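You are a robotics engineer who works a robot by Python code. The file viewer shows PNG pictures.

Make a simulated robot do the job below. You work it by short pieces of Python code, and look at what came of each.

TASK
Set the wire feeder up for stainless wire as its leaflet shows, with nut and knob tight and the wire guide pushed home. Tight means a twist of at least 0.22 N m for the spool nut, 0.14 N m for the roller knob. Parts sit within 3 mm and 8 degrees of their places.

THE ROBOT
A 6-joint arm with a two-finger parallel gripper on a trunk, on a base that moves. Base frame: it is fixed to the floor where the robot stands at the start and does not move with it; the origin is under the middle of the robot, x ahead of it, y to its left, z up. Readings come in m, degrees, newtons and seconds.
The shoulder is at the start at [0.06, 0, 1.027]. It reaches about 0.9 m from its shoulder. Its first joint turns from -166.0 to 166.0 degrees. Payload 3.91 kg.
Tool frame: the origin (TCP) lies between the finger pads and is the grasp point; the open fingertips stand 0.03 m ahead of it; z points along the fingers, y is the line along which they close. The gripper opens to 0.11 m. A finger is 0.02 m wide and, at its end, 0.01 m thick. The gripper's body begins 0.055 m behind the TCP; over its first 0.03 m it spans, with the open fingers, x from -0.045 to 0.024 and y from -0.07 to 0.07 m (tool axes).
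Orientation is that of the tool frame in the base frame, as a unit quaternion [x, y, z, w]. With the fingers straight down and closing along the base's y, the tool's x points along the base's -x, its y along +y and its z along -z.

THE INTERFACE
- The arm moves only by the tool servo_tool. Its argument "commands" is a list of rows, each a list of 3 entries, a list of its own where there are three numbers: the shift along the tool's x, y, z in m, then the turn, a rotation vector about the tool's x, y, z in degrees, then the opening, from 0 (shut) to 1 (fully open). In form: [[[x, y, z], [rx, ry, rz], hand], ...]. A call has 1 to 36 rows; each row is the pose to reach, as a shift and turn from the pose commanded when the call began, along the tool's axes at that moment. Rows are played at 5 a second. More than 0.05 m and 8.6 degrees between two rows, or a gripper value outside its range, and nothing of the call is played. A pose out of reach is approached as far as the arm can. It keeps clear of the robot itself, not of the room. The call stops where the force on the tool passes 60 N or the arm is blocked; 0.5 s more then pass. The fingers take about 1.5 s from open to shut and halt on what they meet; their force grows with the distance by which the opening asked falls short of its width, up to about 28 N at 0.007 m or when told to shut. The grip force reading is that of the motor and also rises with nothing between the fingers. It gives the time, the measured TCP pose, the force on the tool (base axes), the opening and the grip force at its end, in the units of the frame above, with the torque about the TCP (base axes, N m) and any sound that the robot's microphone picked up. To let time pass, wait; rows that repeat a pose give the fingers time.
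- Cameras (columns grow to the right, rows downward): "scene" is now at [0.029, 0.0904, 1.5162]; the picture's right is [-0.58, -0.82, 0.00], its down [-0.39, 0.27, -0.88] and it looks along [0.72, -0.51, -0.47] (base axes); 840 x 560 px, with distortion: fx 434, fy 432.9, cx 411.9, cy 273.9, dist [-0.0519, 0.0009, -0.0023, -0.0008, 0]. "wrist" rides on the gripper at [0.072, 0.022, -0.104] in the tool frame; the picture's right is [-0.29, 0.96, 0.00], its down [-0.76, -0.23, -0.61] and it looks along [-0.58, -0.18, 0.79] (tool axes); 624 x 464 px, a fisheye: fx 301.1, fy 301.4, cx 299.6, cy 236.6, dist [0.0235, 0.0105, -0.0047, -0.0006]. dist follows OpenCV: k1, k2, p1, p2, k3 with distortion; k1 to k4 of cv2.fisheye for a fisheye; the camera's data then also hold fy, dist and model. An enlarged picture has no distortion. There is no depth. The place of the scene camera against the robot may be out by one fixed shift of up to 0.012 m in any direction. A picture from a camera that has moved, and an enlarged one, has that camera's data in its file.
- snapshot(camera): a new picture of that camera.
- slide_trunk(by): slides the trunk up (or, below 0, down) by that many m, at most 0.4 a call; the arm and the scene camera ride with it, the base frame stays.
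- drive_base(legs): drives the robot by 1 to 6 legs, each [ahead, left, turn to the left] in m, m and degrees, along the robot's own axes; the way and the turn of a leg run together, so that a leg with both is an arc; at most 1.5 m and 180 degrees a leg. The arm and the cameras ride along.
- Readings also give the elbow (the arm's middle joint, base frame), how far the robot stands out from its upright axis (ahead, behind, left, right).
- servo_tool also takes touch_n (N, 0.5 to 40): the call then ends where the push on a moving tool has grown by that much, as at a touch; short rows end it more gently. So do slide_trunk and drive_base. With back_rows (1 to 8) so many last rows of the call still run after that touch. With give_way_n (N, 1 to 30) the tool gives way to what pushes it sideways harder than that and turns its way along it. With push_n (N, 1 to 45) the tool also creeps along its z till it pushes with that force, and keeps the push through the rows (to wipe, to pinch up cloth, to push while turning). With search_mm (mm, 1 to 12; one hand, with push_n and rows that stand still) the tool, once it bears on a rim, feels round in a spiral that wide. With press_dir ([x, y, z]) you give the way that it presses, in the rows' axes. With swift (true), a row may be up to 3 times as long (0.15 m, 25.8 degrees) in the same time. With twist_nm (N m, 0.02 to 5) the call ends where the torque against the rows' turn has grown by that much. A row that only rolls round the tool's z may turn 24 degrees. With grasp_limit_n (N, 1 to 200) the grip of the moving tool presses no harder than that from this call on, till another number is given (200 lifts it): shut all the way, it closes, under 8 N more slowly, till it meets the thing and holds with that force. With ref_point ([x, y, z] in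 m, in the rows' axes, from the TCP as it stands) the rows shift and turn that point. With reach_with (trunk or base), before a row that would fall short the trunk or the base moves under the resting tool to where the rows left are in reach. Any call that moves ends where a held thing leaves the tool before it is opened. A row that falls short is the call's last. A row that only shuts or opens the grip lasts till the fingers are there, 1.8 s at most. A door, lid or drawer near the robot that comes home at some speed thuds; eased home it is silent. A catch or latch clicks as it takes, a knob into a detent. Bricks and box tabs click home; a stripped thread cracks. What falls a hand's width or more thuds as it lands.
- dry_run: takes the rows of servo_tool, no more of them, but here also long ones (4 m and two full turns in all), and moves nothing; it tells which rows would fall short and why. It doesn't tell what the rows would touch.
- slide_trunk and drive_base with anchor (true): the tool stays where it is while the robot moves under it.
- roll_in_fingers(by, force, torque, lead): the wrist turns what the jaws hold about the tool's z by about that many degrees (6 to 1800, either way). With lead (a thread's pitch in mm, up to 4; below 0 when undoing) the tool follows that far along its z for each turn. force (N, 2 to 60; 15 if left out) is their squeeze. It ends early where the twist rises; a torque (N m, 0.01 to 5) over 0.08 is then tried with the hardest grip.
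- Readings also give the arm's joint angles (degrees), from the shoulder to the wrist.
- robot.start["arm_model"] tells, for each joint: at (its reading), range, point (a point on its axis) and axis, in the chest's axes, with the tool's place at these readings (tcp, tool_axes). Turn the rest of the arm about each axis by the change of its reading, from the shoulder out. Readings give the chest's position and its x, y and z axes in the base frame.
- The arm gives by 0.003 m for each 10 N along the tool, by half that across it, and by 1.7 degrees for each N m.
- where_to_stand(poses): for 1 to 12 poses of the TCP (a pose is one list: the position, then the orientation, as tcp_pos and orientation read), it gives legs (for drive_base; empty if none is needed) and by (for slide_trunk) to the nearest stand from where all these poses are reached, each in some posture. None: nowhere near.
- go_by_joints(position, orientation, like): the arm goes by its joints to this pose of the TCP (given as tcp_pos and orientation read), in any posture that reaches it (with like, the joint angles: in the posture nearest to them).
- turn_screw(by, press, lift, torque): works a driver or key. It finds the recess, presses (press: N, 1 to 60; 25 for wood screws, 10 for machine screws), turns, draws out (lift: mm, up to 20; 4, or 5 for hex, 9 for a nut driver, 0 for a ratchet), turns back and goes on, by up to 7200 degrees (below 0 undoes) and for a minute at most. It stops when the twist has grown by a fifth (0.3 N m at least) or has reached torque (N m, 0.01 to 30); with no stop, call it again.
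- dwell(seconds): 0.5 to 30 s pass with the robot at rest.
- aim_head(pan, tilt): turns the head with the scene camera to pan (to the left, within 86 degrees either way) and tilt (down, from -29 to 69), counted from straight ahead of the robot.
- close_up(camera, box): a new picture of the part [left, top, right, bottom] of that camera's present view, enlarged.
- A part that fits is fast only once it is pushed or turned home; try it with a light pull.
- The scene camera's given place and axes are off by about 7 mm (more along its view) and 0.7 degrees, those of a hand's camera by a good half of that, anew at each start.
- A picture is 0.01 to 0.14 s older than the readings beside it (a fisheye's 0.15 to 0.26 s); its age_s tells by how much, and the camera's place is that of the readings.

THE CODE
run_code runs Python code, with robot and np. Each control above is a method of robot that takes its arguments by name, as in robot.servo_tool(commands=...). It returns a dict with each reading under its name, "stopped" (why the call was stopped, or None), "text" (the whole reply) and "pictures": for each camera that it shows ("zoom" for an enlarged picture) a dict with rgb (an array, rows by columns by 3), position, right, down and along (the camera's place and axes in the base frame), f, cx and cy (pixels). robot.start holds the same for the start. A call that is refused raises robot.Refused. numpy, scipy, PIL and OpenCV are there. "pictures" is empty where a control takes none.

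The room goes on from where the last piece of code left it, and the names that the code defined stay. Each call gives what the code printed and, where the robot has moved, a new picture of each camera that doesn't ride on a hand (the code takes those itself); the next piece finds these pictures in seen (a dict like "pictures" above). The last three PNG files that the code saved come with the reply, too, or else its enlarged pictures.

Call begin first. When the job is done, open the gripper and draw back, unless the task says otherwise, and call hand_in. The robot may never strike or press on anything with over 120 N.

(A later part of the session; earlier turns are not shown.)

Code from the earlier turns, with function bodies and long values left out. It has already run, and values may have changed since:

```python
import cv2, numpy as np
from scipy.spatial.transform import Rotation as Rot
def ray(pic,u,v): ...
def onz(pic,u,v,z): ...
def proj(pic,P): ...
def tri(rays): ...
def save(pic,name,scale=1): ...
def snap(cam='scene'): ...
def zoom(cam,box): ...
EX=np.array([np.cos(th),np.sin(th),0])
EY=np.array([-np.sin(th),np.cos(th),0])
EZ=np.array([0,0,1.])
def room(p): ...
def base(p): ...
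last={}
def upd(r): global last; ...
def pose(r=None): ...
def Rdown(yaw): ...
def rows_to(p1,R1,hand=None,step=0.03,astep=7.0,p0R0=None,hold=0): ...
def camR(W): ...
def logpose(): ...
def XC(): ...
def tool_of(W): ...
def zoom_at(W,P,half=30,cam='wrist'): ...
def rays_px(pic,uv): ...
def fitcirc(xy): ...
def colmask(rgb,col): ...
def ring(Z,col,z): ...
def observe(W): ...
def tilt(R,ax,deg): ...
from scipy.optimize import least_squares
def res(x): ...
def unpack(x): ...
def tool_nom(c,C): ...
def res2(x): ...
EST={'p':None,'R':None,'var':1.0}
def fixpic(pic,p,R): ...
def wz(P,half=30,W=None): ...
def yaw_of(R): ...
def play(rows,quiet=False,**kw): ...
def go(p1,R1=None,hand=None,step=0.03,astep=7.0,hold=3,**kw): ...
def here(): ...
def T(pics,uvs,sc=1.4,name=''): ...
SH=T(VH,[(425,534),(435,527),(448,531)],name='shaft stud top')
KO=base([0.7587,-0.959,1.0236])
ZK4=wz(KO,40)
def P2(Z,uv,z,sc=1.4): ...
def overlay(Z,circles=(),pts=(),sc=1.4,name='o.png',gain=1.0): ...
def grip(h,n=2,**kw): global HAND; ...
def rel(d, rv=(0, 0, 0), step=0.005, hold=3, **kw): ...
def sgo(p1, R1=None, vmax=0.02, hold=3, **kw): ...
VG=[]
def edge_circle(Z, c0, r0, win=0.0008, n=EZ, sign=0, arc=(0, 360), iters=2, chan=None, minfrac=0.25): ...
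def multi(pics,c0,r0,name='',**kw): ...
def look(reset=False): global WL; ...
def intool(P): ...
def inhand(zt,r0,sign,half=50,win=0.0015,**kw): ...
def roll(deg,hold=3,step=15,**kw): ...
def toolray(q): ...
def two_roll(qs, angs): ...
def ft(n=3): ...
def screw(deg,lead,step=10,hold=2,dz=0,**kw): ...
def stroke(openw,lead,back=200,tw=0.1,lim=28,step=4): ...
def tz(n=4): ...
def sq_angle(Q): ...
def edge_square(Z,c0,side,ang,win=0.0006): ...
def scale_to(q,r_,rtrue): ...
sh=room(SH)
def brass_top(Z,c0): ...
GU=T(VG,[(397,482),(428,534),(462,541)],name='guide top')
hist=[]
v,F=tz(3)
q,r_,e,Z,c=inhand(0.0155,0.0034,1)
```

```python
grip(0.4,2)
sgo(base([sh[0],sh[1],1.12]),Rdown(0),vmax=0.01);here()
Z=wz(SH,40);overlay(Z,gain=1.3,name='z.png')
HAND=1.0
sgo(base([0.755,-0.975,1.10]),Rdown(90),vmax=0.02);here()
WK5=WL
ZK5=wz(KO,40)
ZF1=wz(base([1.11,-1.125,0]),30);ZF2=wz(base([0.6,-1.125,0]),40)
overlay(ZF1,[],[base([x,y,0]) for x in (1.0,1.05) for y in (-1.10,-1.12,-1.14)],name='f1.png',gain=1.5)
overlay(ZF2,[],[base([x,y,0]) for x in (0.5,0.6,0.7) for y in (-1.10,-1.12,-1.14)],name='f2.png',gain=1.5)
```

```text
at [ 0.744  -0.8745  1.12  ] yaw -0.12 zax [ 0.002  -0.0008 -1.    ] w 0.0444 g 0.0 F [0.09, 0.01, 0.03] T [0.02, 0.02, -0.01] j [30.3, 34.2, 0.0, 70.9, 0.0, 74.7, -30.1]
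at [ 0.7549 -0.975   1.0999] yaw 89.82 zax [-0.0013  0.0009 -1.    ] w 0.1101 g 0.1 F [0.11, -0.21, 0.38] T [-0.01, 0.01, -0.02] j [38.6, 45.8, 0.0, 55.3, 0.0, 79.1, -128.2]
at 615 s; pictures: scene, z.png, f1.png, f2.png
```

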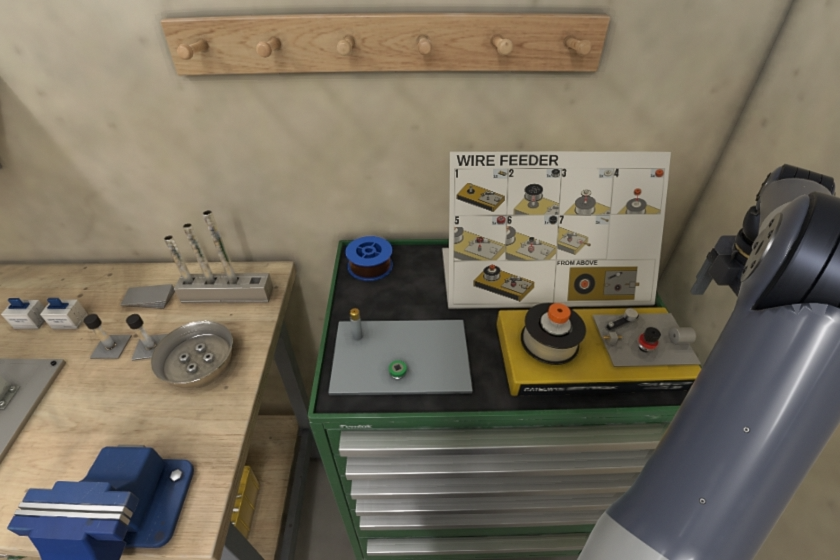

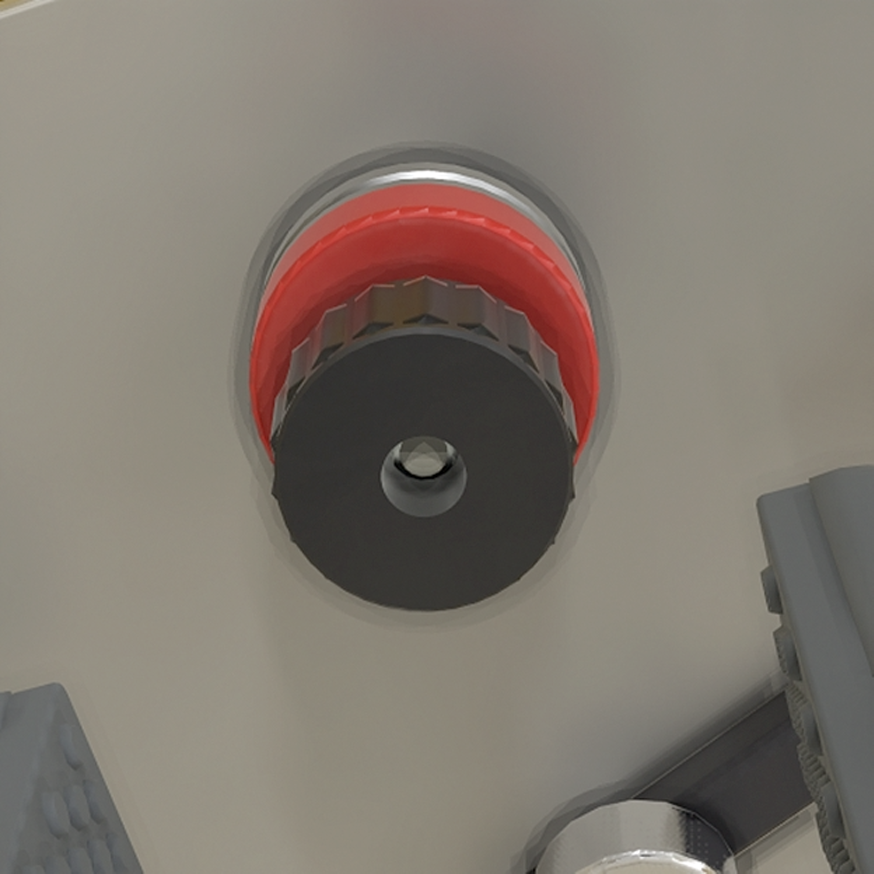

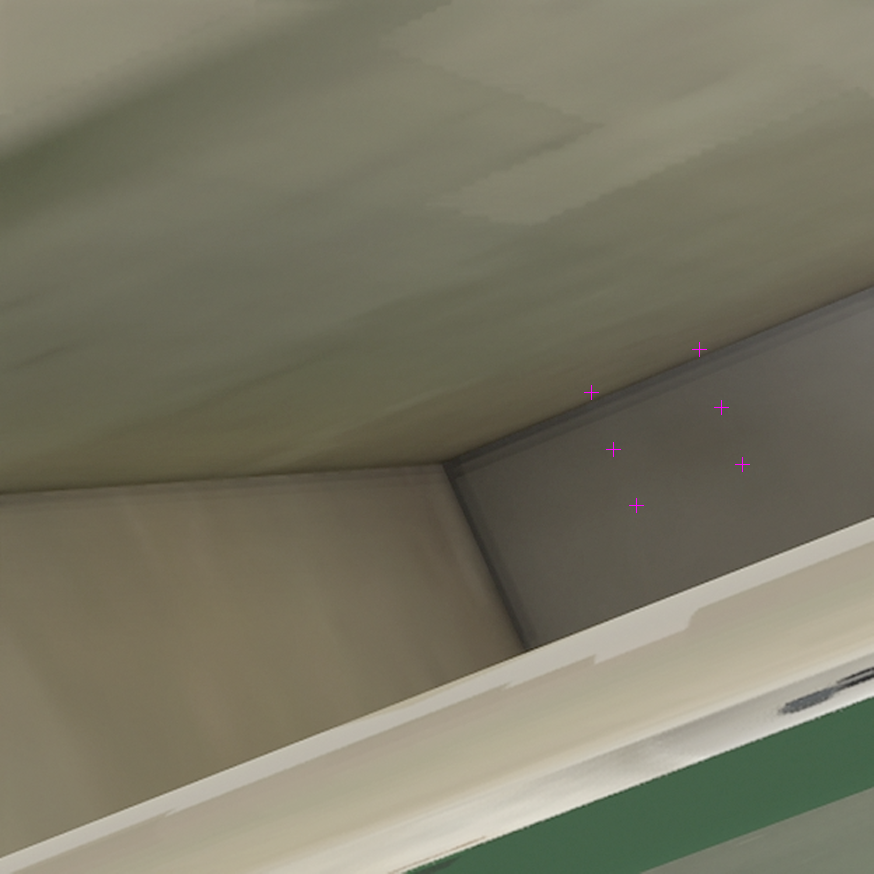

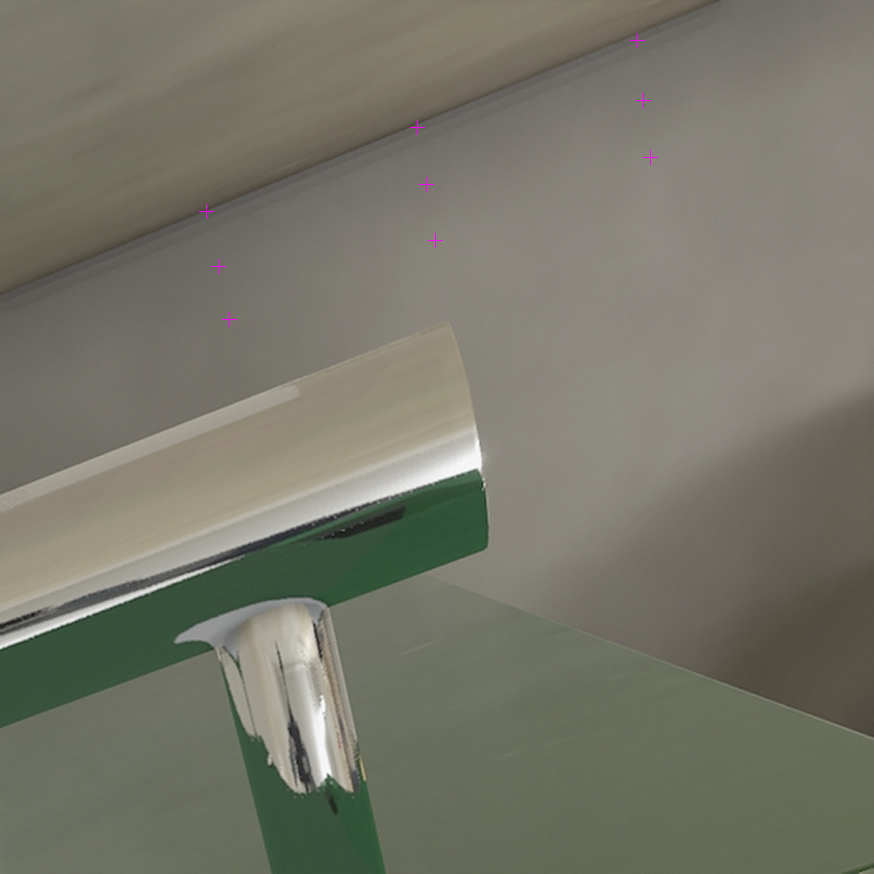

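```python
AM=robot.start['arm_model']
AX=np.array(AM['axis']);PT=np.array(AM['point']);AT=np.array(AM['at']);RG=np.array(AM['range'])
TA=np.array(AM['tool_axes']).T
def fk(q):
    Rm=np.eye(3);t=np.zeros(3);pts=[]
    for i in range(7):
        pts.append(Rm@PT[i]+t)
        if i==2: continue
        Ri=Rot.from_rotvec(AX[i]/np.linalg.norm(AX[i])*(q[i]-AT[i]),degrees=True).as_matrix()
        t=t+Rm@(PT[i]-Ri@PT[i]);Rm=Rm@Ri
    cp=np.array(last['chest position']);CA=np.array(last['chest axes']).T
    return cp+CA@(Rm@np.array(AM['tcp'])+t),CA@Rm@TA,[cp+CA@p for p in pts]
def ik(p,R,q0):
    ii=[0,1,3,4,5,6]
    def f(x):
        q=np.zeros(7);q[ii]=x;a,b,_=fk(q)
        return np.r_[(a-p)*1000,Rot.from_matrix(b@R.T).as_rotvec(degrees=True)*3]
    s=least_squares(f,np.array(q0,float)[ii]);q=np.zeros(7);q[ii]=s.x;return q,np.abs(s.fun).max()
print(room(fk(last['joint angles'])[0]),room(EST['p']))
def Rside(head,pitch=0):
    h=np.cos(np.radians(head))*EX+np.sin(np.radians(head))*EY
    z=np.cos(np.radians(pitch))*h-np.sin(np.radians(pitch))*EZ;x=np.sin(np.radians(pitch))*h+np.cos(np.radians(pitch))*EZ
    return np.stack([x,np.cross(z,x),z],1)
def sim(way,q0,n=8,show=True):
    q=np.array(q0,float)
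    for (pa,Ra),(pb,Rb) in zip(way[:-1],way[1:]):
        rv=Rot.from_matrix(Ra.T@Rb).as_rotvec()
        for k in range(1,n+1):
            q,e=ik(pa+(pb-pa)*k/n,Ra@Rot.from_rotvec(rv*k/n).as_matrix(),q)
            if show and k%2==0:
                pts=fk(q)[2];print(np.round(q,0),round(e,1),'elbow',np.round(room(pts[3]),2),'wrist',np.round(room(pts[5]),3))
        print('-')
    return q
gu=room(GU)
HD=-12
Rp=Rside(HD);hp=Rp[:,2]
Ppick=np.r_[GU[:2],1.0325]-hp*0.02
way=[(EST['p'],EST['R']),(base([0.74,-0.85,1.2]),Rdown(90)),(base([0.74,-0.42,1.2]),Rdown(90)),(Ppick-hp*0.04+[0,0,0.12],Rp),(Ppick-hp*0.04,Rp),(Ppick,Rp)]
qq=sim(way,last['joint angles'])
```

```text
[ 0.7529 -0.9747  1.1011] [ 0.7549 -0.975   1.0999]
[  36.   41.    0.   59.    0.   80. -126.] 0.0 elbow [ 0.49 -0.75  1.42] wrist [ 0.751 -0.944  1.33 ]
[  34.   37.    0.   62.    0.   81. -123.] 0.0 elbow [ 0.47 -0.73  1.43] wrist [ 0.748 -0.913  1.355]
[  31.   33.    0.   64.   -0.   84. -121.] 0.0 elbow [ 0.46 -0.71  1.45] wrist [ 0.744 -0.881  1.38 ]
[  28.   29.    0.   65.   -0.   86. -118.] 0.0 elbow [ 0.45 -0.69  1.46] wrist [ 0.74  -0.85   1.405]
-
[  16.   23.    0.   74.   -0.   84. -105.] 0.0 elbow [ 0.42 -0.65  1.47] wrist [ 0.74  -0.742  1.405]
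[  2.  20.   0.  77.  -0.  83. -91.] 0.0 elbow [ 0.41 -0.63  1.48] wrist [ 0.74  -0.635  1.405]
[-13.  22.   0.  75.  -0.  83. -77.] 0.0 elbow [ 0.42 -0.6   1.47] wrist [ 0.74  -0.527  1.405]
[-25.  27.   0.  67.  -0.  85. -64.] 0.0 elbow [ 0.44 -0.56  1.46] wrist [ 0.74  -0.42   1.405]
-
[-37.  26.   0.  74. -24.  77. -64.] 0.0 elbow [ 0.42 -0.54  1.46] wrist [ 0.682 -0.349  1.376]
[-46.  27.   0.  83. -51.  69. -57.] 0.0 elbow [ 0.41 -0.52  1.46] wrist [ 0.621 -0.306  1.315]
[-51.  31.   0.  94. -80.  68. -46.] 0.0 elbow [ 0.41 -0.5   1.45] wrist [ 0.573 -0.297  1.235]
[ -52.   37.    0.  104. -111.   74.  -36.] 0.0 elbow [ 0.43 -0.47  1.43] wrist [ 0.55  -0.322  1.152]
-
[ -52.   42.    0.  104. -112.   76.  -31.] 0.0 elbow [ 0.45 -0.45  1.42] wrist [ 0.55  -0.322  1.122]
[ -52.   46.    0.  104. -113.   77.  -27.] 0.0 elbow [ 0.46 -0.43  1.4 ] wrist [ 0.55  -0.322  1.092]
[ -52.   51.    0.  103. -114.   79.  -24.] 0.0 elbow [ 0.48 -0.42  1.38] wrist [ 0.55  -0.322  1.062]
[ -52.   56.    0.  102. -114.   80.  -20.] 0.0 elbow [ 0.49 -0.4   1.35] wrist [ 0.55  -0.322  1.032]
-
[ -50.   56.    0.  101. -116.   80.  -21.] 0.0 elbow [ 0.49 -0.4   1.35] wrist [ 0.559 -0.324  1.032]
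[ -49.   56.    0.  100. -117.   79.  -21.] 0.0 elbow [ 0.5  -0.41  1.35] wrist [ 0.569 -0.326  1.032]
[ -48.   57.    0.   99. -118.   78.  -21.] 0.0 elbow [ 0.5  -0.41  1.35] wrist [ 0.579 -0.328  1.032]
[ -47.   57.    0.   98. -119.   77.  -22.] 0.0 elbow [ 0.51 -0.41  1.35] wrist [ 0.589 -0.33   1.032]
-
at 615 s; pictures: none, as the robot has not moved
```

```python
sgo(base([0.72,-0.975,1.10]),Rdown(55),vmax=0.015);here();ZK6=wz(KO,40)
sgo(base([0.785,-0.975,1.10]),Rdown(110),vmax=0.015);here();ZK7=wz(KO,40)
for i,Z in enumerate([ZK5,ZK6,ZK7]): overlay(Z,[(KO,0.005,EY),(KO,0.0135,EY)],name='k%d.png'%i,gain=1.3)
```

```text
at [ 0.7198 -0.9748  1.0999] yaw 55.06 zax [ 0.0022  0.0014 -1.    ] w 0.1101 g 0.1 F [-0.28, -0.08, 0.29] T [0.02, 0.01, -0.01] j [41.1, 41.2, 0.0, 63.1, 0.2, 75.5, -96.2]
at [ 0.785  -0.9749  1.1002] yaw 110.08 zax [-0.0013 -0.0003 -1.    ] w 0.1101 g 0.1 F [0.12, -0.16, 0.18] T [0.03, -0.02, 0.0] j [36.8, 49.9, 0.0, 48.1, -0.1, 82.0, -146.8]
at 621 s; pictures: scene, k0.png, k1.png, k2.png
```

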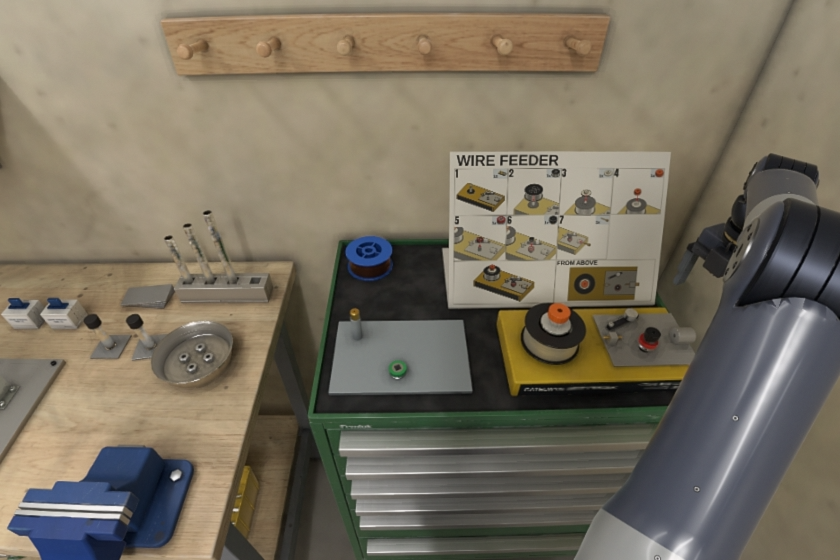

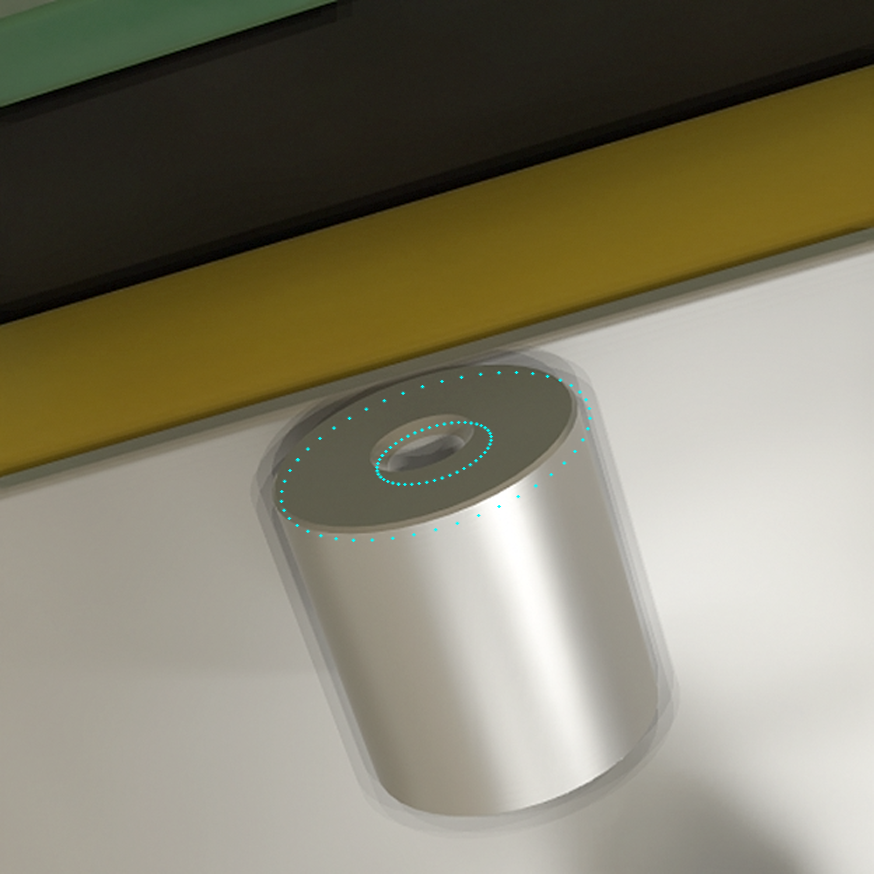

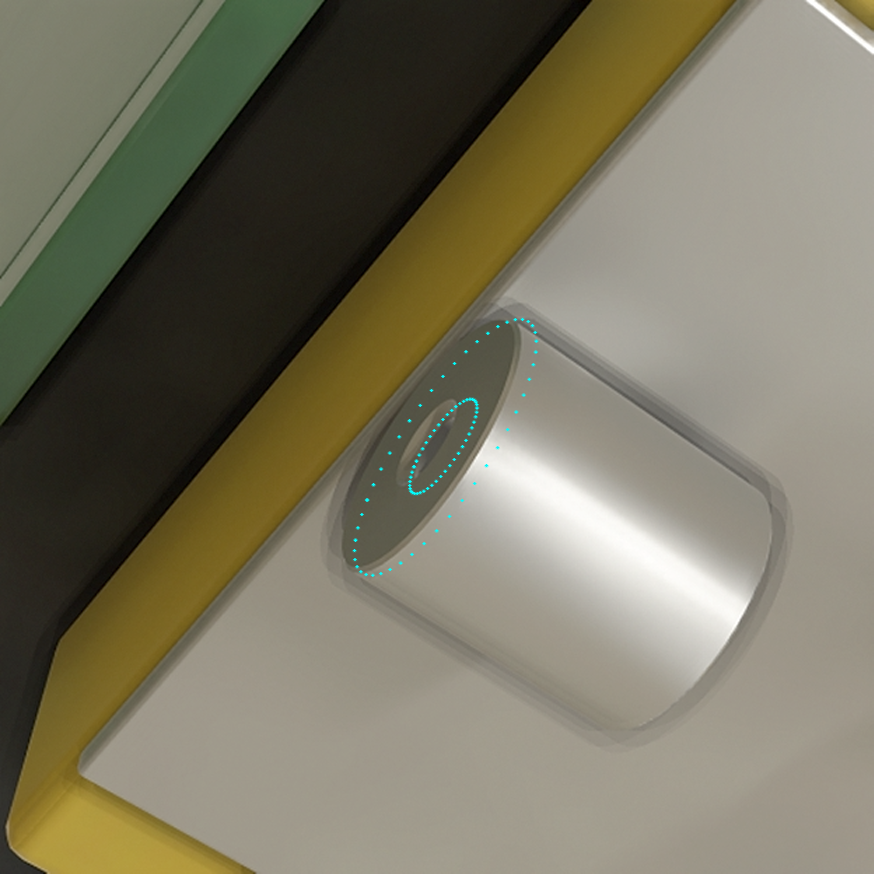

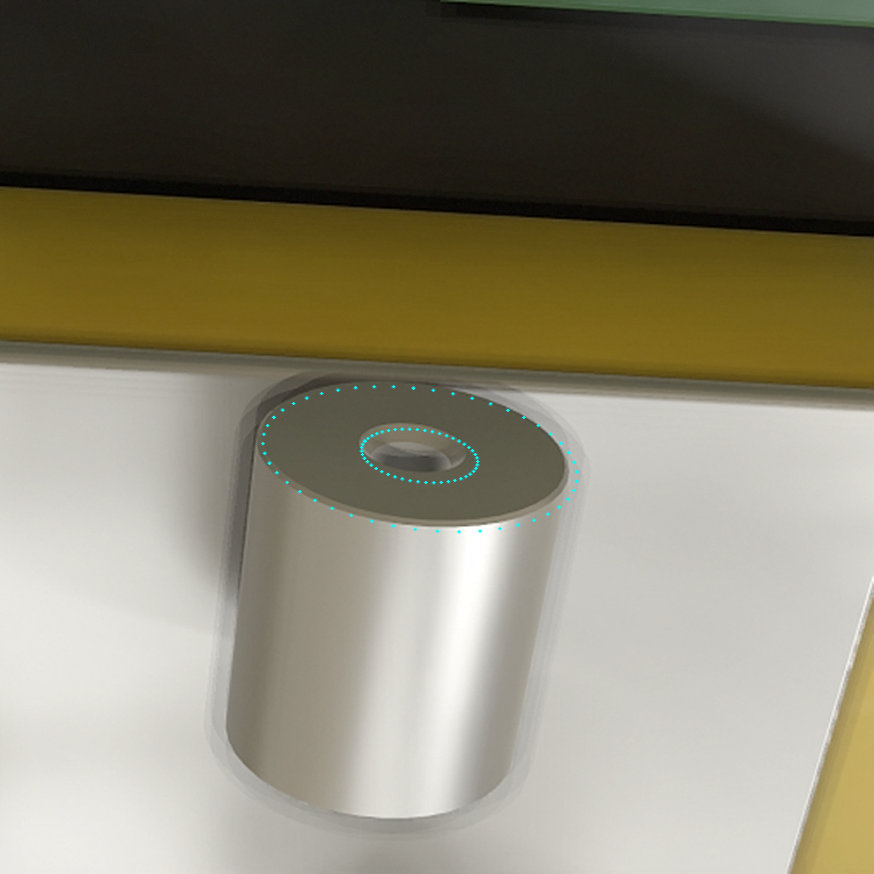

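```python
KO=T([ZK4,ZK5,ZK6,ZK7],[(425,454),(423,444),(427,443),(413,448)],name='socket outer')
for Z,uv in zip([ZK4,ZK5,ZK6,ZK7],[(425,454),(423,444),(427,443),(413,448)]): print(P2(Z,[uv],1.0234))
Q=P2(ZK7,[(0,341),(873,388)],1.004);d=Q[1]-Q[0];print('feeder edge dir',np.degrees(np.arctan2(d[1],d[0])))
Q=P2(ZK5,[(0,471),(873,228)],1.004);d=Q[1]-Q[0];print('feeder edge dir',np.degrees(np.arctan2(d[1],d[0])))
HAND=0.36
sgo(base([0.74,-0.85,1.2]),Rdown(90),vmax=0.025)
sgo(base([0.74,-0.42,1.2]),Rdown(90),vmax=0.035);here()
rows=rows_to(Ppick-hp*0.04+[0,0,0.12],Rp,p0R0=(EST['p'],EST['R']))
print(robot.dry_run(commands=rows)['text'])
```

```text
socket outer [ 0.7595 -0.96    1.0239] [0.51 0.22 0.41 0.21]
[[ 0.76   -0.9594  1.0234]]
[[ 0.7593 -0.9599  1.0234]]
[[ 0.7594 -0.9602  1.0234]]
[[ 0.7593 -0.9595  1.0234]]
feeder edge dir -179.48772609128423
feeder edge dir -179.90092047999073
at [ 0.7406 -0.4194  1.1989] yaw 90.03 zax [-0.0002  0.0002 -1.    ] w 0.0396 g 0.1 F [0.24, -0.22, 0.05] T [-0.04, 0.02, 0.02] j [-25.3, 27.1, 0.0, 67.6, 0.0, 85.2, -64.7]
every row is in reach
at 629 s; pictures: scene
```

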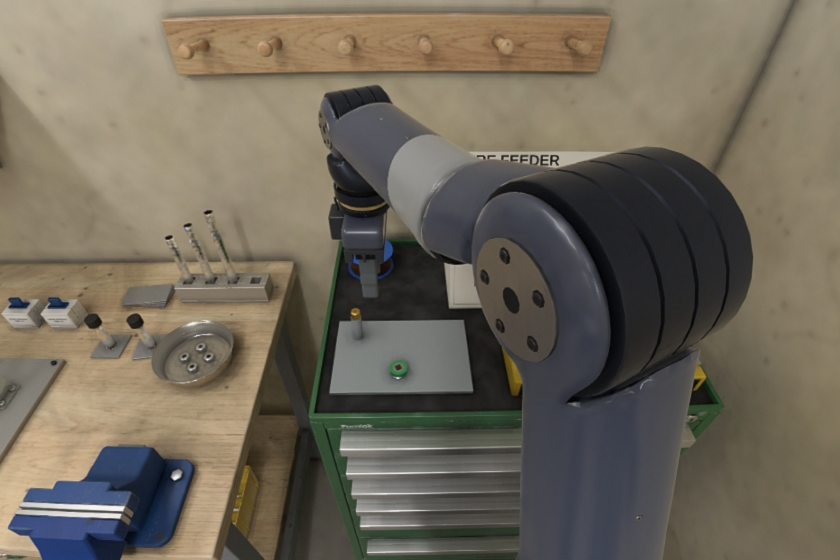

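```python
r=sgo(Ppick-hp*0.04+[0,0,0.12],Rp,vmax=0.02);here();print(r['elbow'])
save(WL,'w.png',1.4)
ZG1=wz(GU-[0,0,0.02],40);overlay(ZG1,[],[GU])
```

```text
at [ 0.7501 -0.3642  1.1524] yaw 167.73 zax [ 0.9772 -0.2125  0.0021] w 0.0396 g 0.1 F [0.2, 0.0, 0.08] T [-0.01, 0.0, 0.03] j [-51.9, 37.1, 0.0, 104.1, -110.6, 74.4, -35.7]
[0.5004, -0.3941, 1.4349]
at 635 s; pictures: scene, w.png, o.png
```

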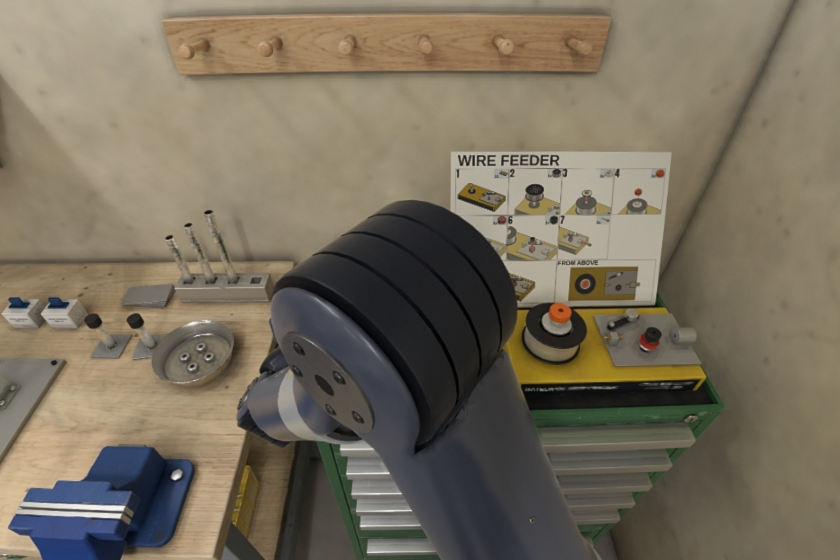

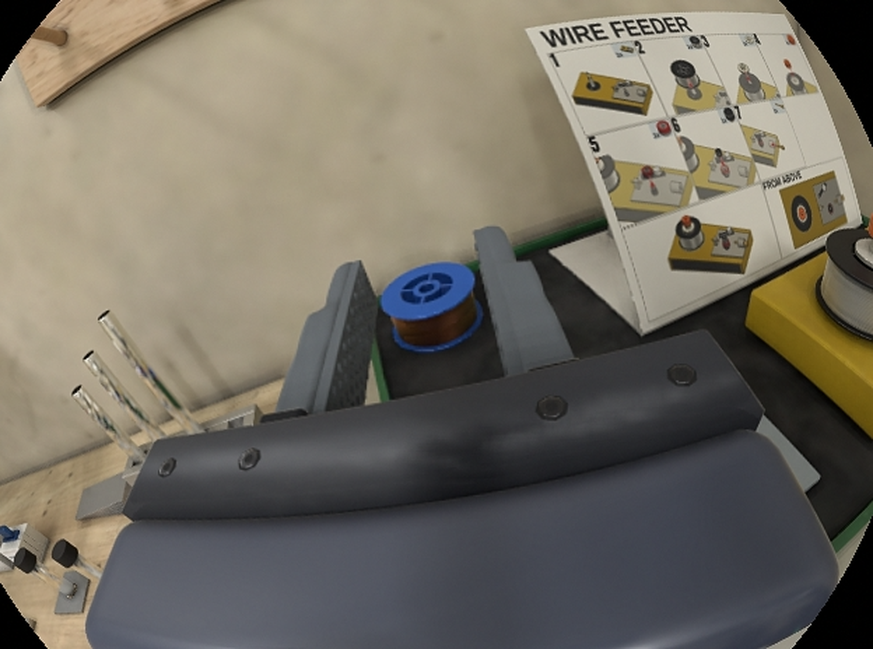

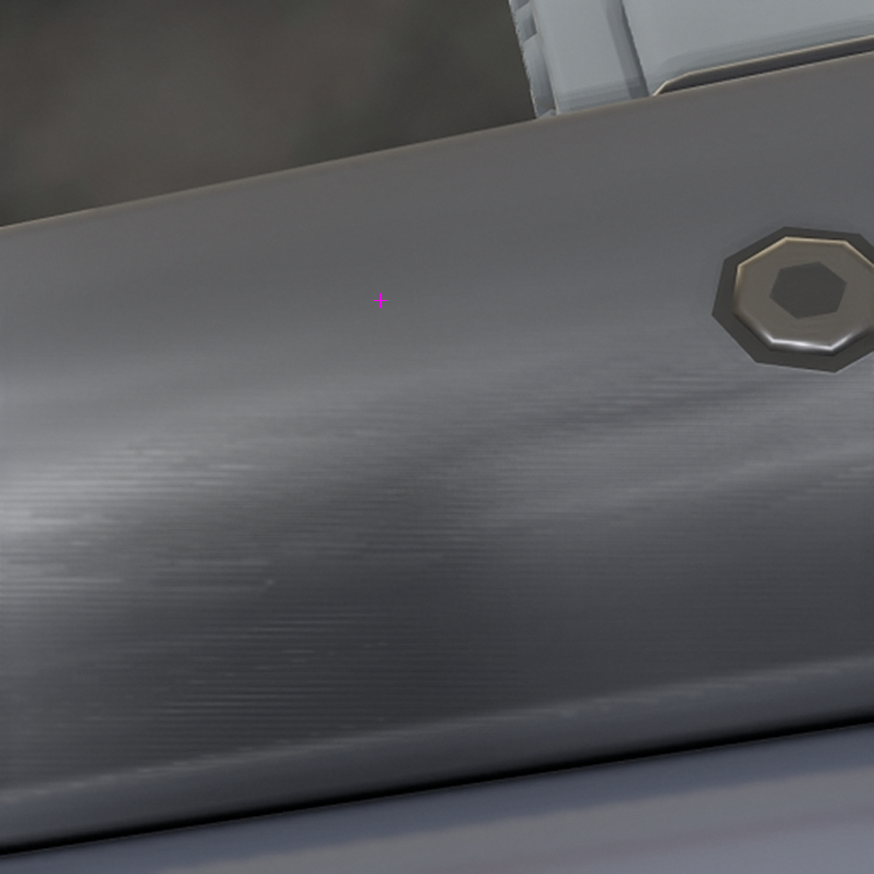

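```python
r=sgo(Ppick-hp*0.045+[0,0,0.04],Rp,vmax=0.012);here()
ZG1=wz(GU-[0,0,0.015],40);overlay(ZG1,[],[GU],name='g1.png')
r=go(Ppick-hp*0.04+[0,0,0.001],Rp,step=0.004,touch_n=3);here()
ZG2=wz(GU-[0,0,0.015],45);overlay(ZG2,[],[GU],name='g2.png')
save(WL,'w.png',1.4)
```

```text
at [ 0.7452 -0.3631  1.0723] yaw 167.98 zax [ 0.9781 -0.2083 -0.0009] w 0.0396 g 0.1 F [0.22, 0.0, -0.1] T [-0.03, 0.04, 0.0] j [-52.5, 48.9, 0.0, 104.2, -112.9, 78.7, -24.7]
at [ 0.7506 -0.3642  1.0332] yaw 168.02 zax [ 0.9782 -0.2076 -0.0011] w 0.0396 g 0.0 F [-0.06, 0.0, 0.09] T [0.0, -0.02, 0.02] j [-51.8, 55.3, 0.0, 102.5, -114.4, 80.3, -20.2]
at 641 s; pictures: scene, g1.png, g2.png, w.png
```

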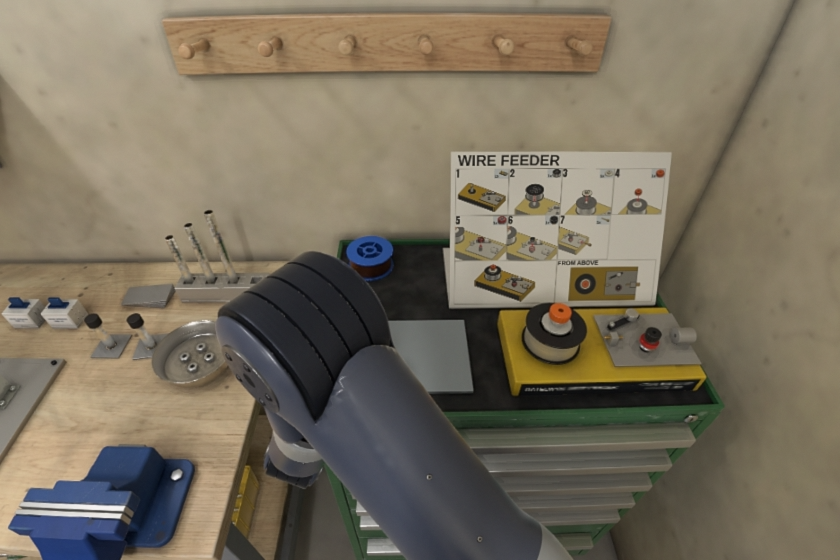

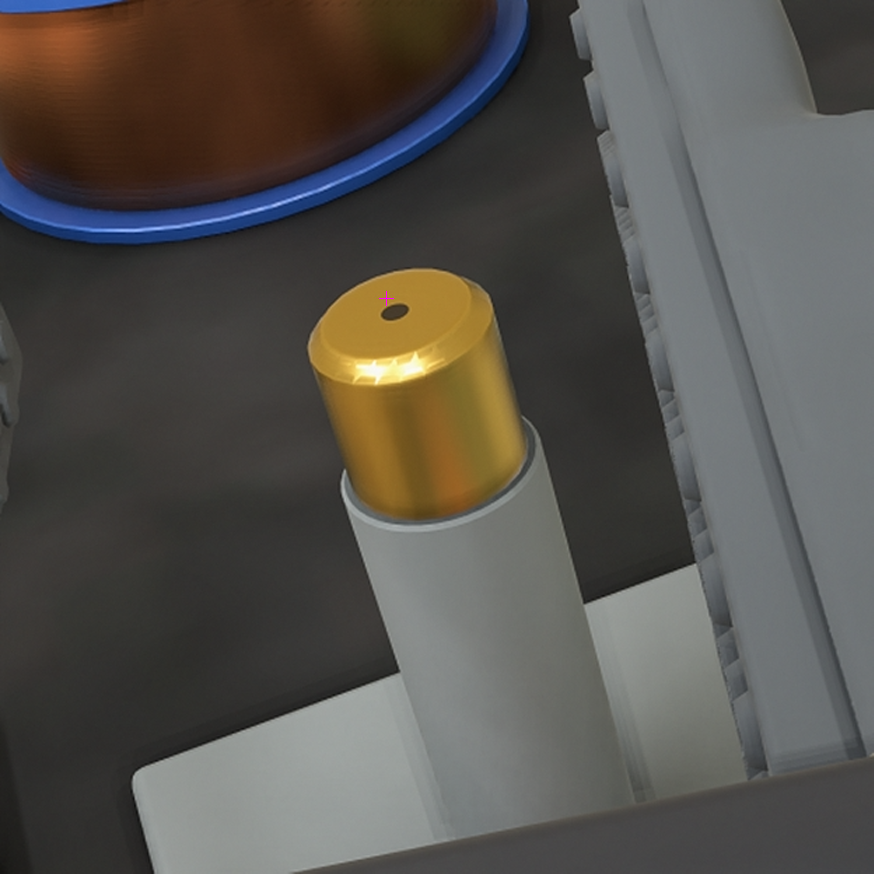

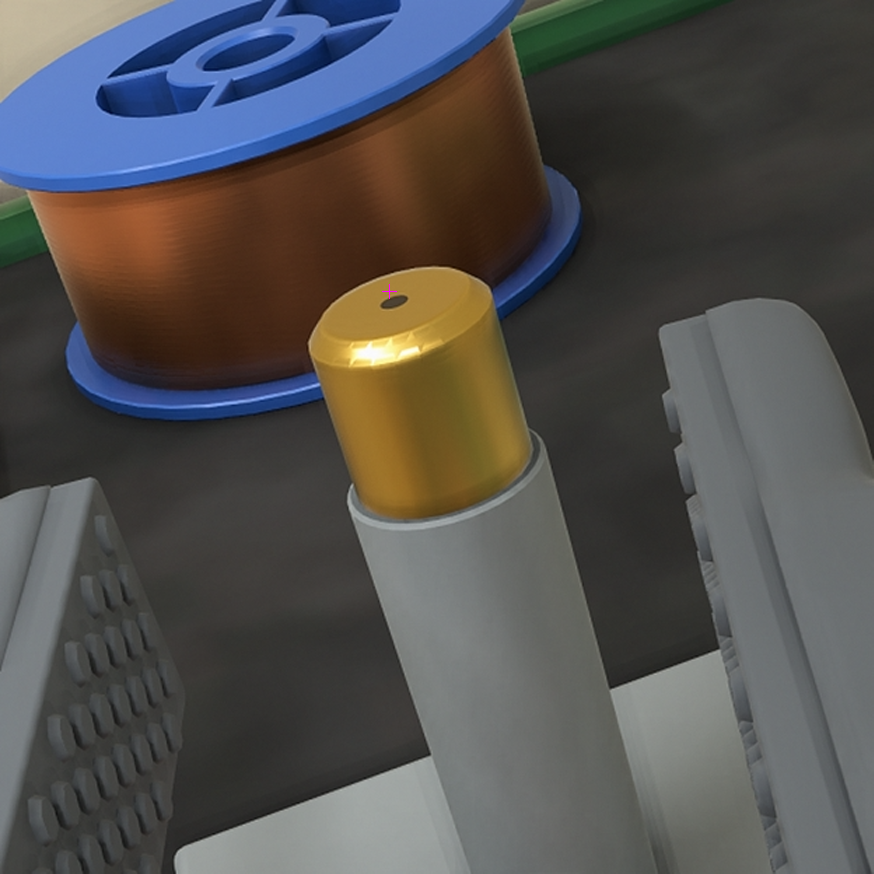

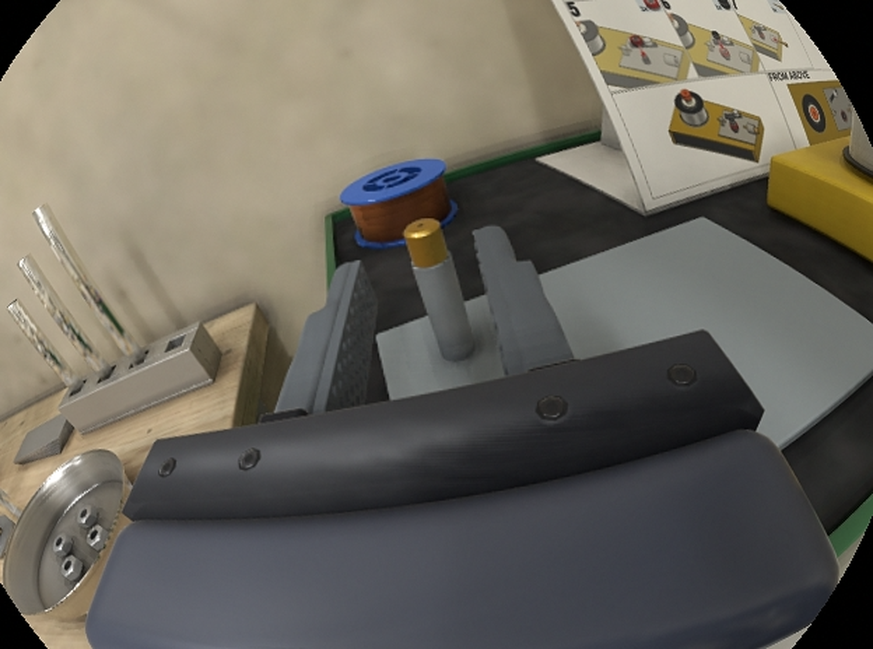

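```python
GU=T(VG+[ZG1,ZG2],[(397,482),(428,534),(462,541),(395,312),(394,302)],name='guide top')
G2=base(P2(ZG2,[(394,302)],GU[2])[0]);print(room(G2))
o,d=ray(ZG2,394/1.4,302/1.4);G2=o+d*((GU-o)@d);print(room(G2),intool(G2))
overlay(ZG2,[(G2-[0,0,0.002],0.008),(G2-[0,0,0.016],0.009)],[G2],name='g2.png')
```

```text
guide top [ 0.8089 -0.3766  1.0372] [0.62 0.76 0.53 0.72 0.18]
[ 0.8086 -0.3768  1.0372]
[ 0.8089 -0.3768  1.0371] [0.0039 0.0002 0.0596]
at 641 s; pictures: g2.png
```

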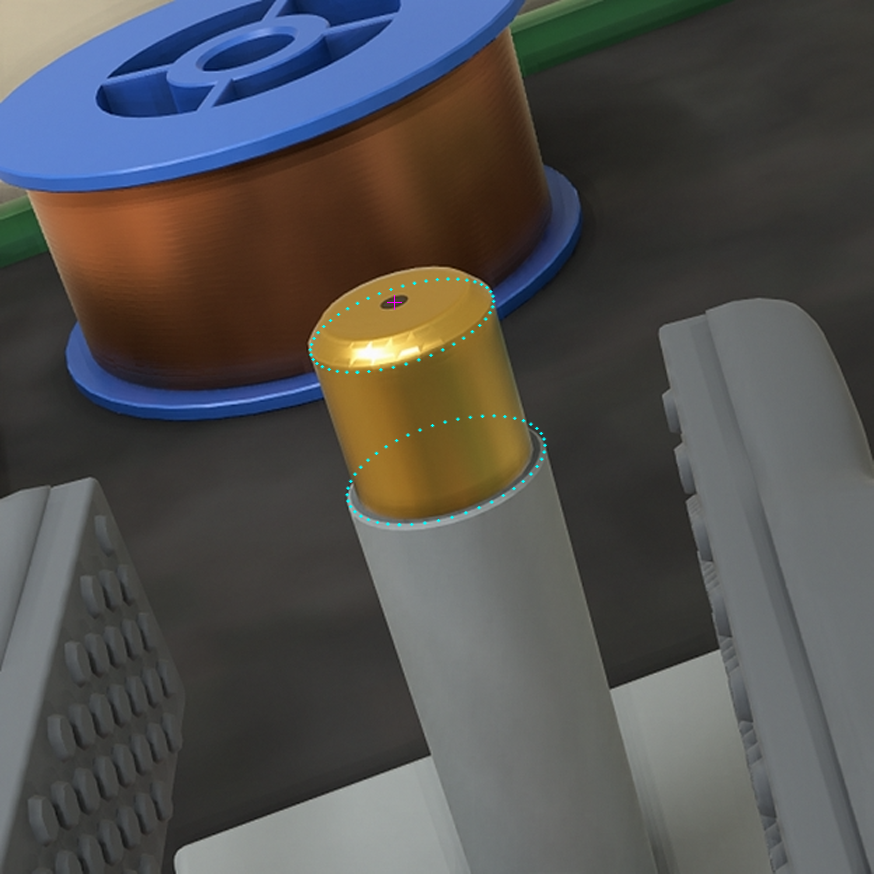

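```python
Ppick=np.r_[G2[:2],G2[2]-0.0046]-hp*0.020
r=go(Ppick,Rp,step=0.004,touch_n=3);here();print(room(EST['R'][:,0]))
ZG3=wz(G2-[0,0,0.012],50)
c,r_,e=edge_circle(ZG3,G2,0.0012,sign=1,win=0.0009,iters=3);print(room(c),intool(c),r_,e)
overlay(ZG3,[(c-[0,0,0.0015],0.008),(c-[0,0,0.016],0.009)],[c]+[EST['p']+EST['R']@np.array([sx*0.01,sy*0.02,0.03]) for sx in(1,-1) for sy in(1,-1)],name='g2.png')
```

```text
at [ 0.7895 -0.3731  1.0322] yaw 168.00 zax [ 0.9781 -0.208  -0.0016] w 0.0396 g 0.1 F [-0.14, -0.26, -0.12] T [0.02, 0.02, 0.01] j [-46.6, 56.4, 0.0, 98.8, -118.9, 77.3, -21.5]
[0.0019 0.0012 1.    ]
[ 0.8087 -0.3763  1.0371] [ 0.0049 -0.0008  0.0195] 0.0011913729500140325 4.693301113594197e-05
at 643 s; pictures: scene, g2.png
```

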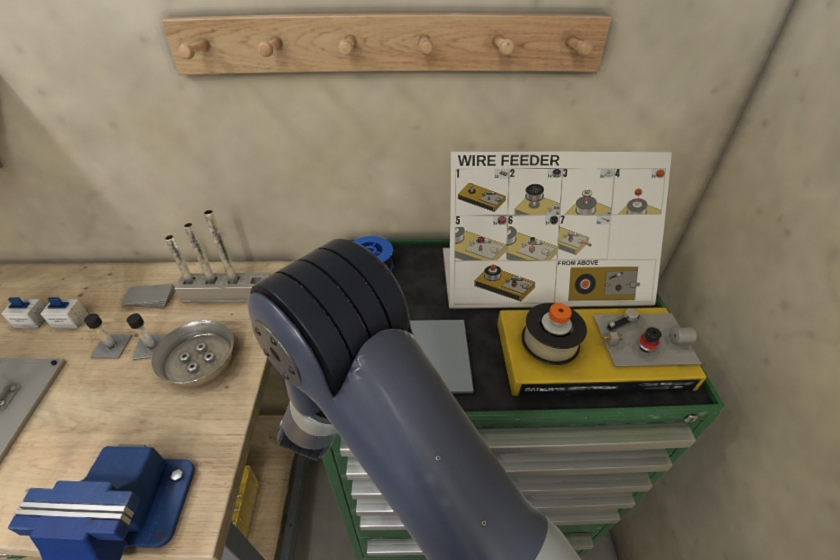

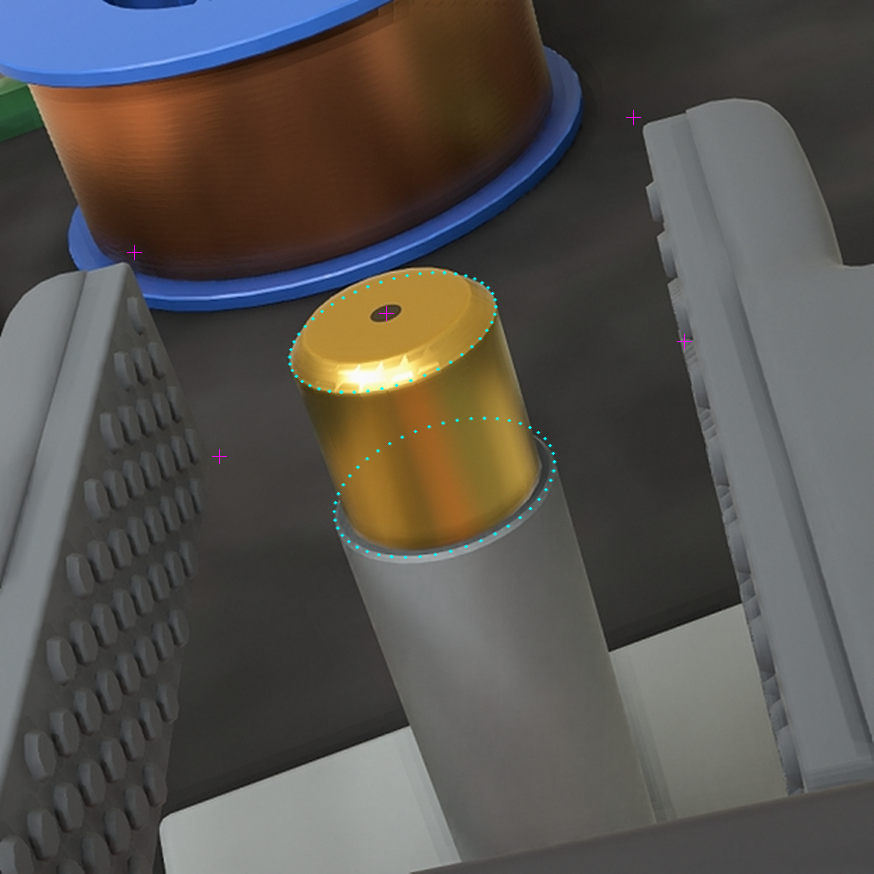

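```python
go(EST['p']+EST['R']@np.array([0.0004,-0.0008,0]),Rp)
Z=wz(G2-[0,0,0.012],50);c,r_,e=edge_circle(Z,G2,0.0012,sign=1,win=0.0009,iters=3);print(intool(c),r_)
grip(0.0,3,grasp_limit_n=12);here()
grip(0.0,2,grasp_limit_n=200);here()
Z=wz(G2-[0,0,0.012],50);c,r_,e=edge_circle(Z,G2,0.0012,sign=1,win=0.0009,iters=3);print(intool(c),r_);save(Z,'g1.png',1.4);HT0=intool(c)
if 0.012<last['width']<0.0168:
    r=rel([0,0,0.03],step=0.002,touch_n=6);here()
    Z=wz(EST['p']+EST['R']@np.array([-0.015,0,0.02]),60);save(Z,'g2.png',1.4)
```

```text
[0.0044 0.0004 0.0195] 0.001186756821791345
at [ 0.7897 -0.372   1.0328] yaw 167.96 zax [ 0.978  -0.2086  0.0005] w 0.015 g 10.9 F [-0.06, -0.01, 0.08] T [-0.05, 0.0, -0.04] j [-46.7, 56.3, 0.0, 98.7, -118.8, 77.4, -21.7]
at [ 0.7896 -0.372   1.0328] yaw 167.94 zax [ 0.9779 -0.2089  0.0017] w 0.0142 g 28.1 F [-0.18, 0.05, 0.99] T [0.02, -0.03, -0.02] j [-46.7, 56.4, 0.0, 98.7, -118.8, 77.5, -21.7]
[ 0.0042 -0.      0.0196] 0.0011869473183925977
at [ 0.7898 -0.3721  1.063 ] yaw 167.95 zax [ 0.978  -0.2087  0.0011] w 0.0142 g 27.7 F [-0.2, -0.25, -0.18] T [0.0, -0.01, 0.03] j [-46.8, 51.6, 0.0, 99.7, -118.0, 75.6, -25.1]
at 651 s; pictures: scene, g1.png, g2.png
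```

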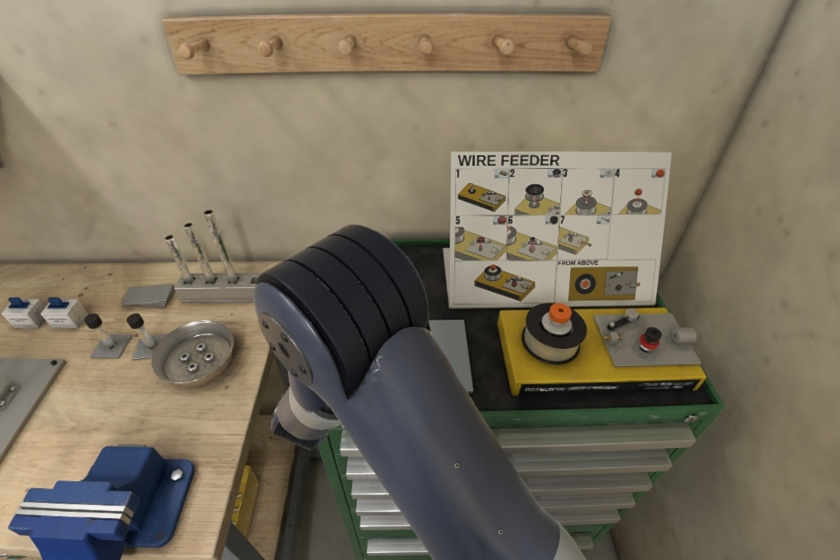

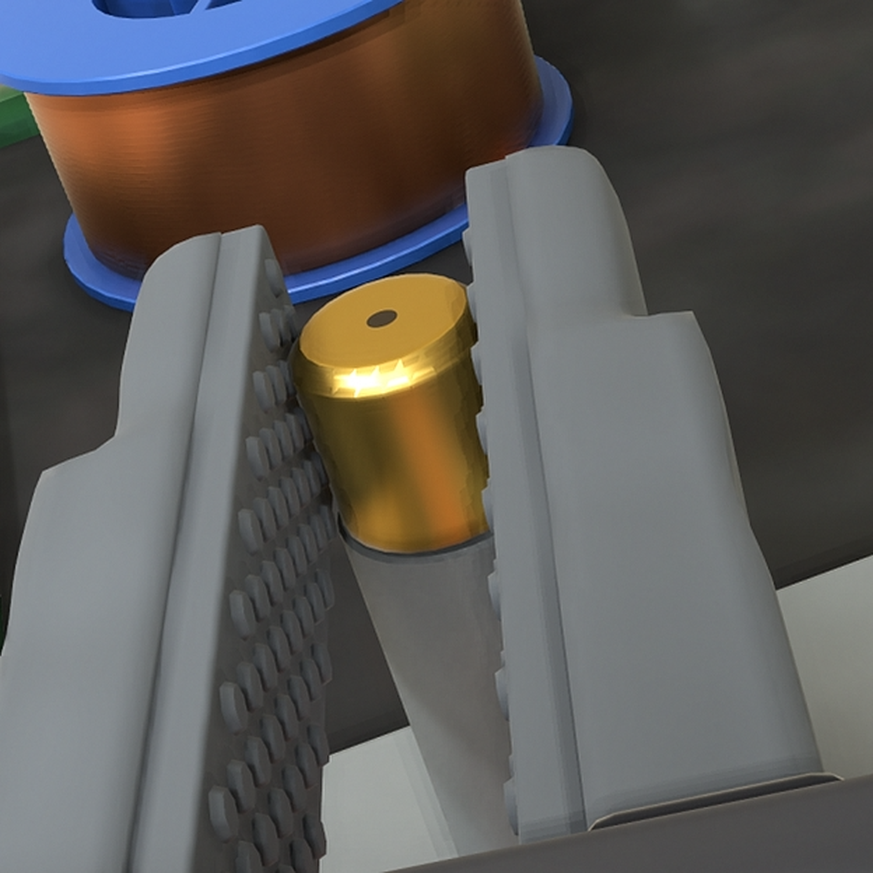

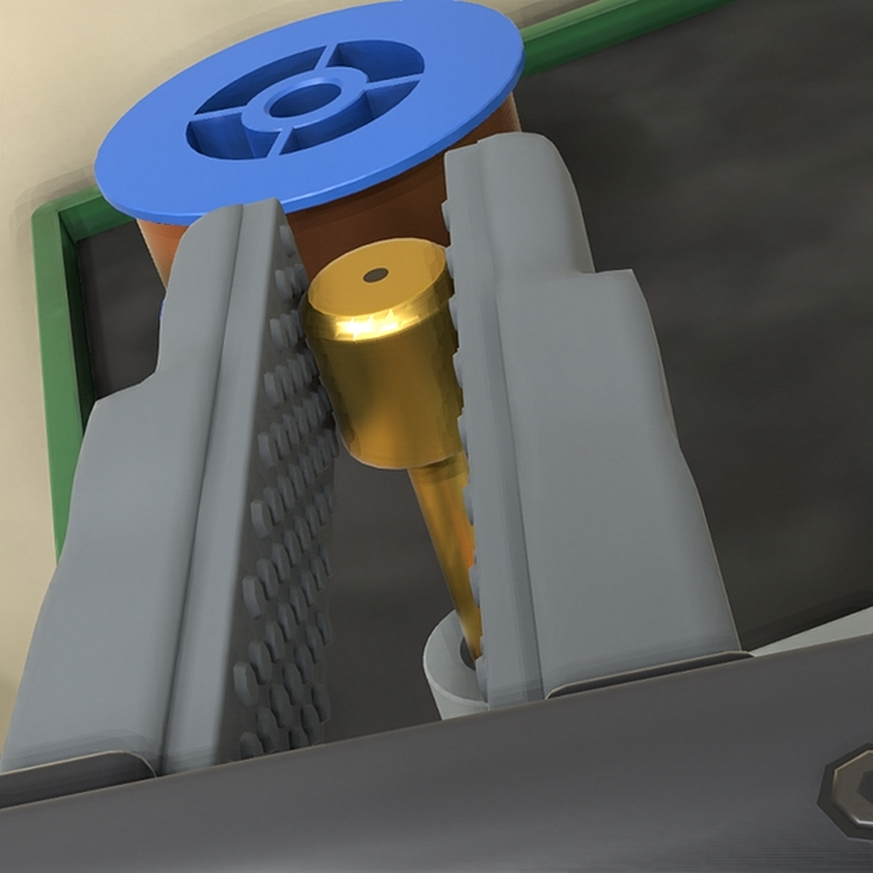

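```python
r=rel([0,0,0.04],step=0.003,touch_n=6);here()
if not r['stopped']:
    sgo(EST['p']+[0,0,0.06]-hp*0.03,Rp,vmax=0.015)
    sgo(base([0.74,-0.45,1.22]),Rdown(90),vmax=0.02);here()
    sgo(base([0.70,-0.68,1.24]),Rdown(90),vmax=0.025);here()
    Z=wz(EST['p']+EST['R']@np.array([-0.015,0,0.02]),60);save(Z,'g2.png',1.4)
    c,r_,e=edge_circle(Z,EST['p']+EST['R']@HT0,0.0012,n=EST['R'][:,0]+1e-9,sign=1,win=0.0009,iters=3);print(intool(c),r_)
    S5=snap();u,v=proj(S5,EST['p']+EST['R']@np.array([-0.03,0,0.02]))[0];print(u,v)
    ZS5=zoom('scene',[u-70,v-47,u+70,v+47]);save(ZS5,'s.png')
```

```text
at [ 0.7897 -0.3721  1.103 ] yaw 168.04 zax [ 0.9783 -0.2073 -0.0003] w 0.0142 g 27.9 F [0.24, 0.05, -0.83] T [0.03, 0.0, 0.03] j [-46.7, 45.7, 0.0, 100.7, -116.8, 73.3, -29.7]
at [ 0.7399 -0.4501  1.2202] yaw 90.10 zax [ 0.0029  0.0022 -1.    ] w 0.0142 g 28.2 F [-0.15, 0.24, -0.65] T [0.02, 0.01, -0.02] j [-21.9, 24.4, 0.0, 67.8, 0.1, 87.5, -68.2]
at [ 0.6997 -0.6804  1.2399] yaw 90.11 zax [ 0.0027  0.0022 -1.    ] w 0.0142 g 28.0 F [-0.07, 0.06, -0.36] T [-0.02, -0.01, -0.02] j [8.7, 13.2, 0.0, 78.6, 0.2, 87.9, -98.8]
[ 0.0042 -0.0001  0.0198] 0.0011907549458316387
553.0854539664264 274.2874911572485
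at 667 s; pictures: scene, g2.png, s.png
```

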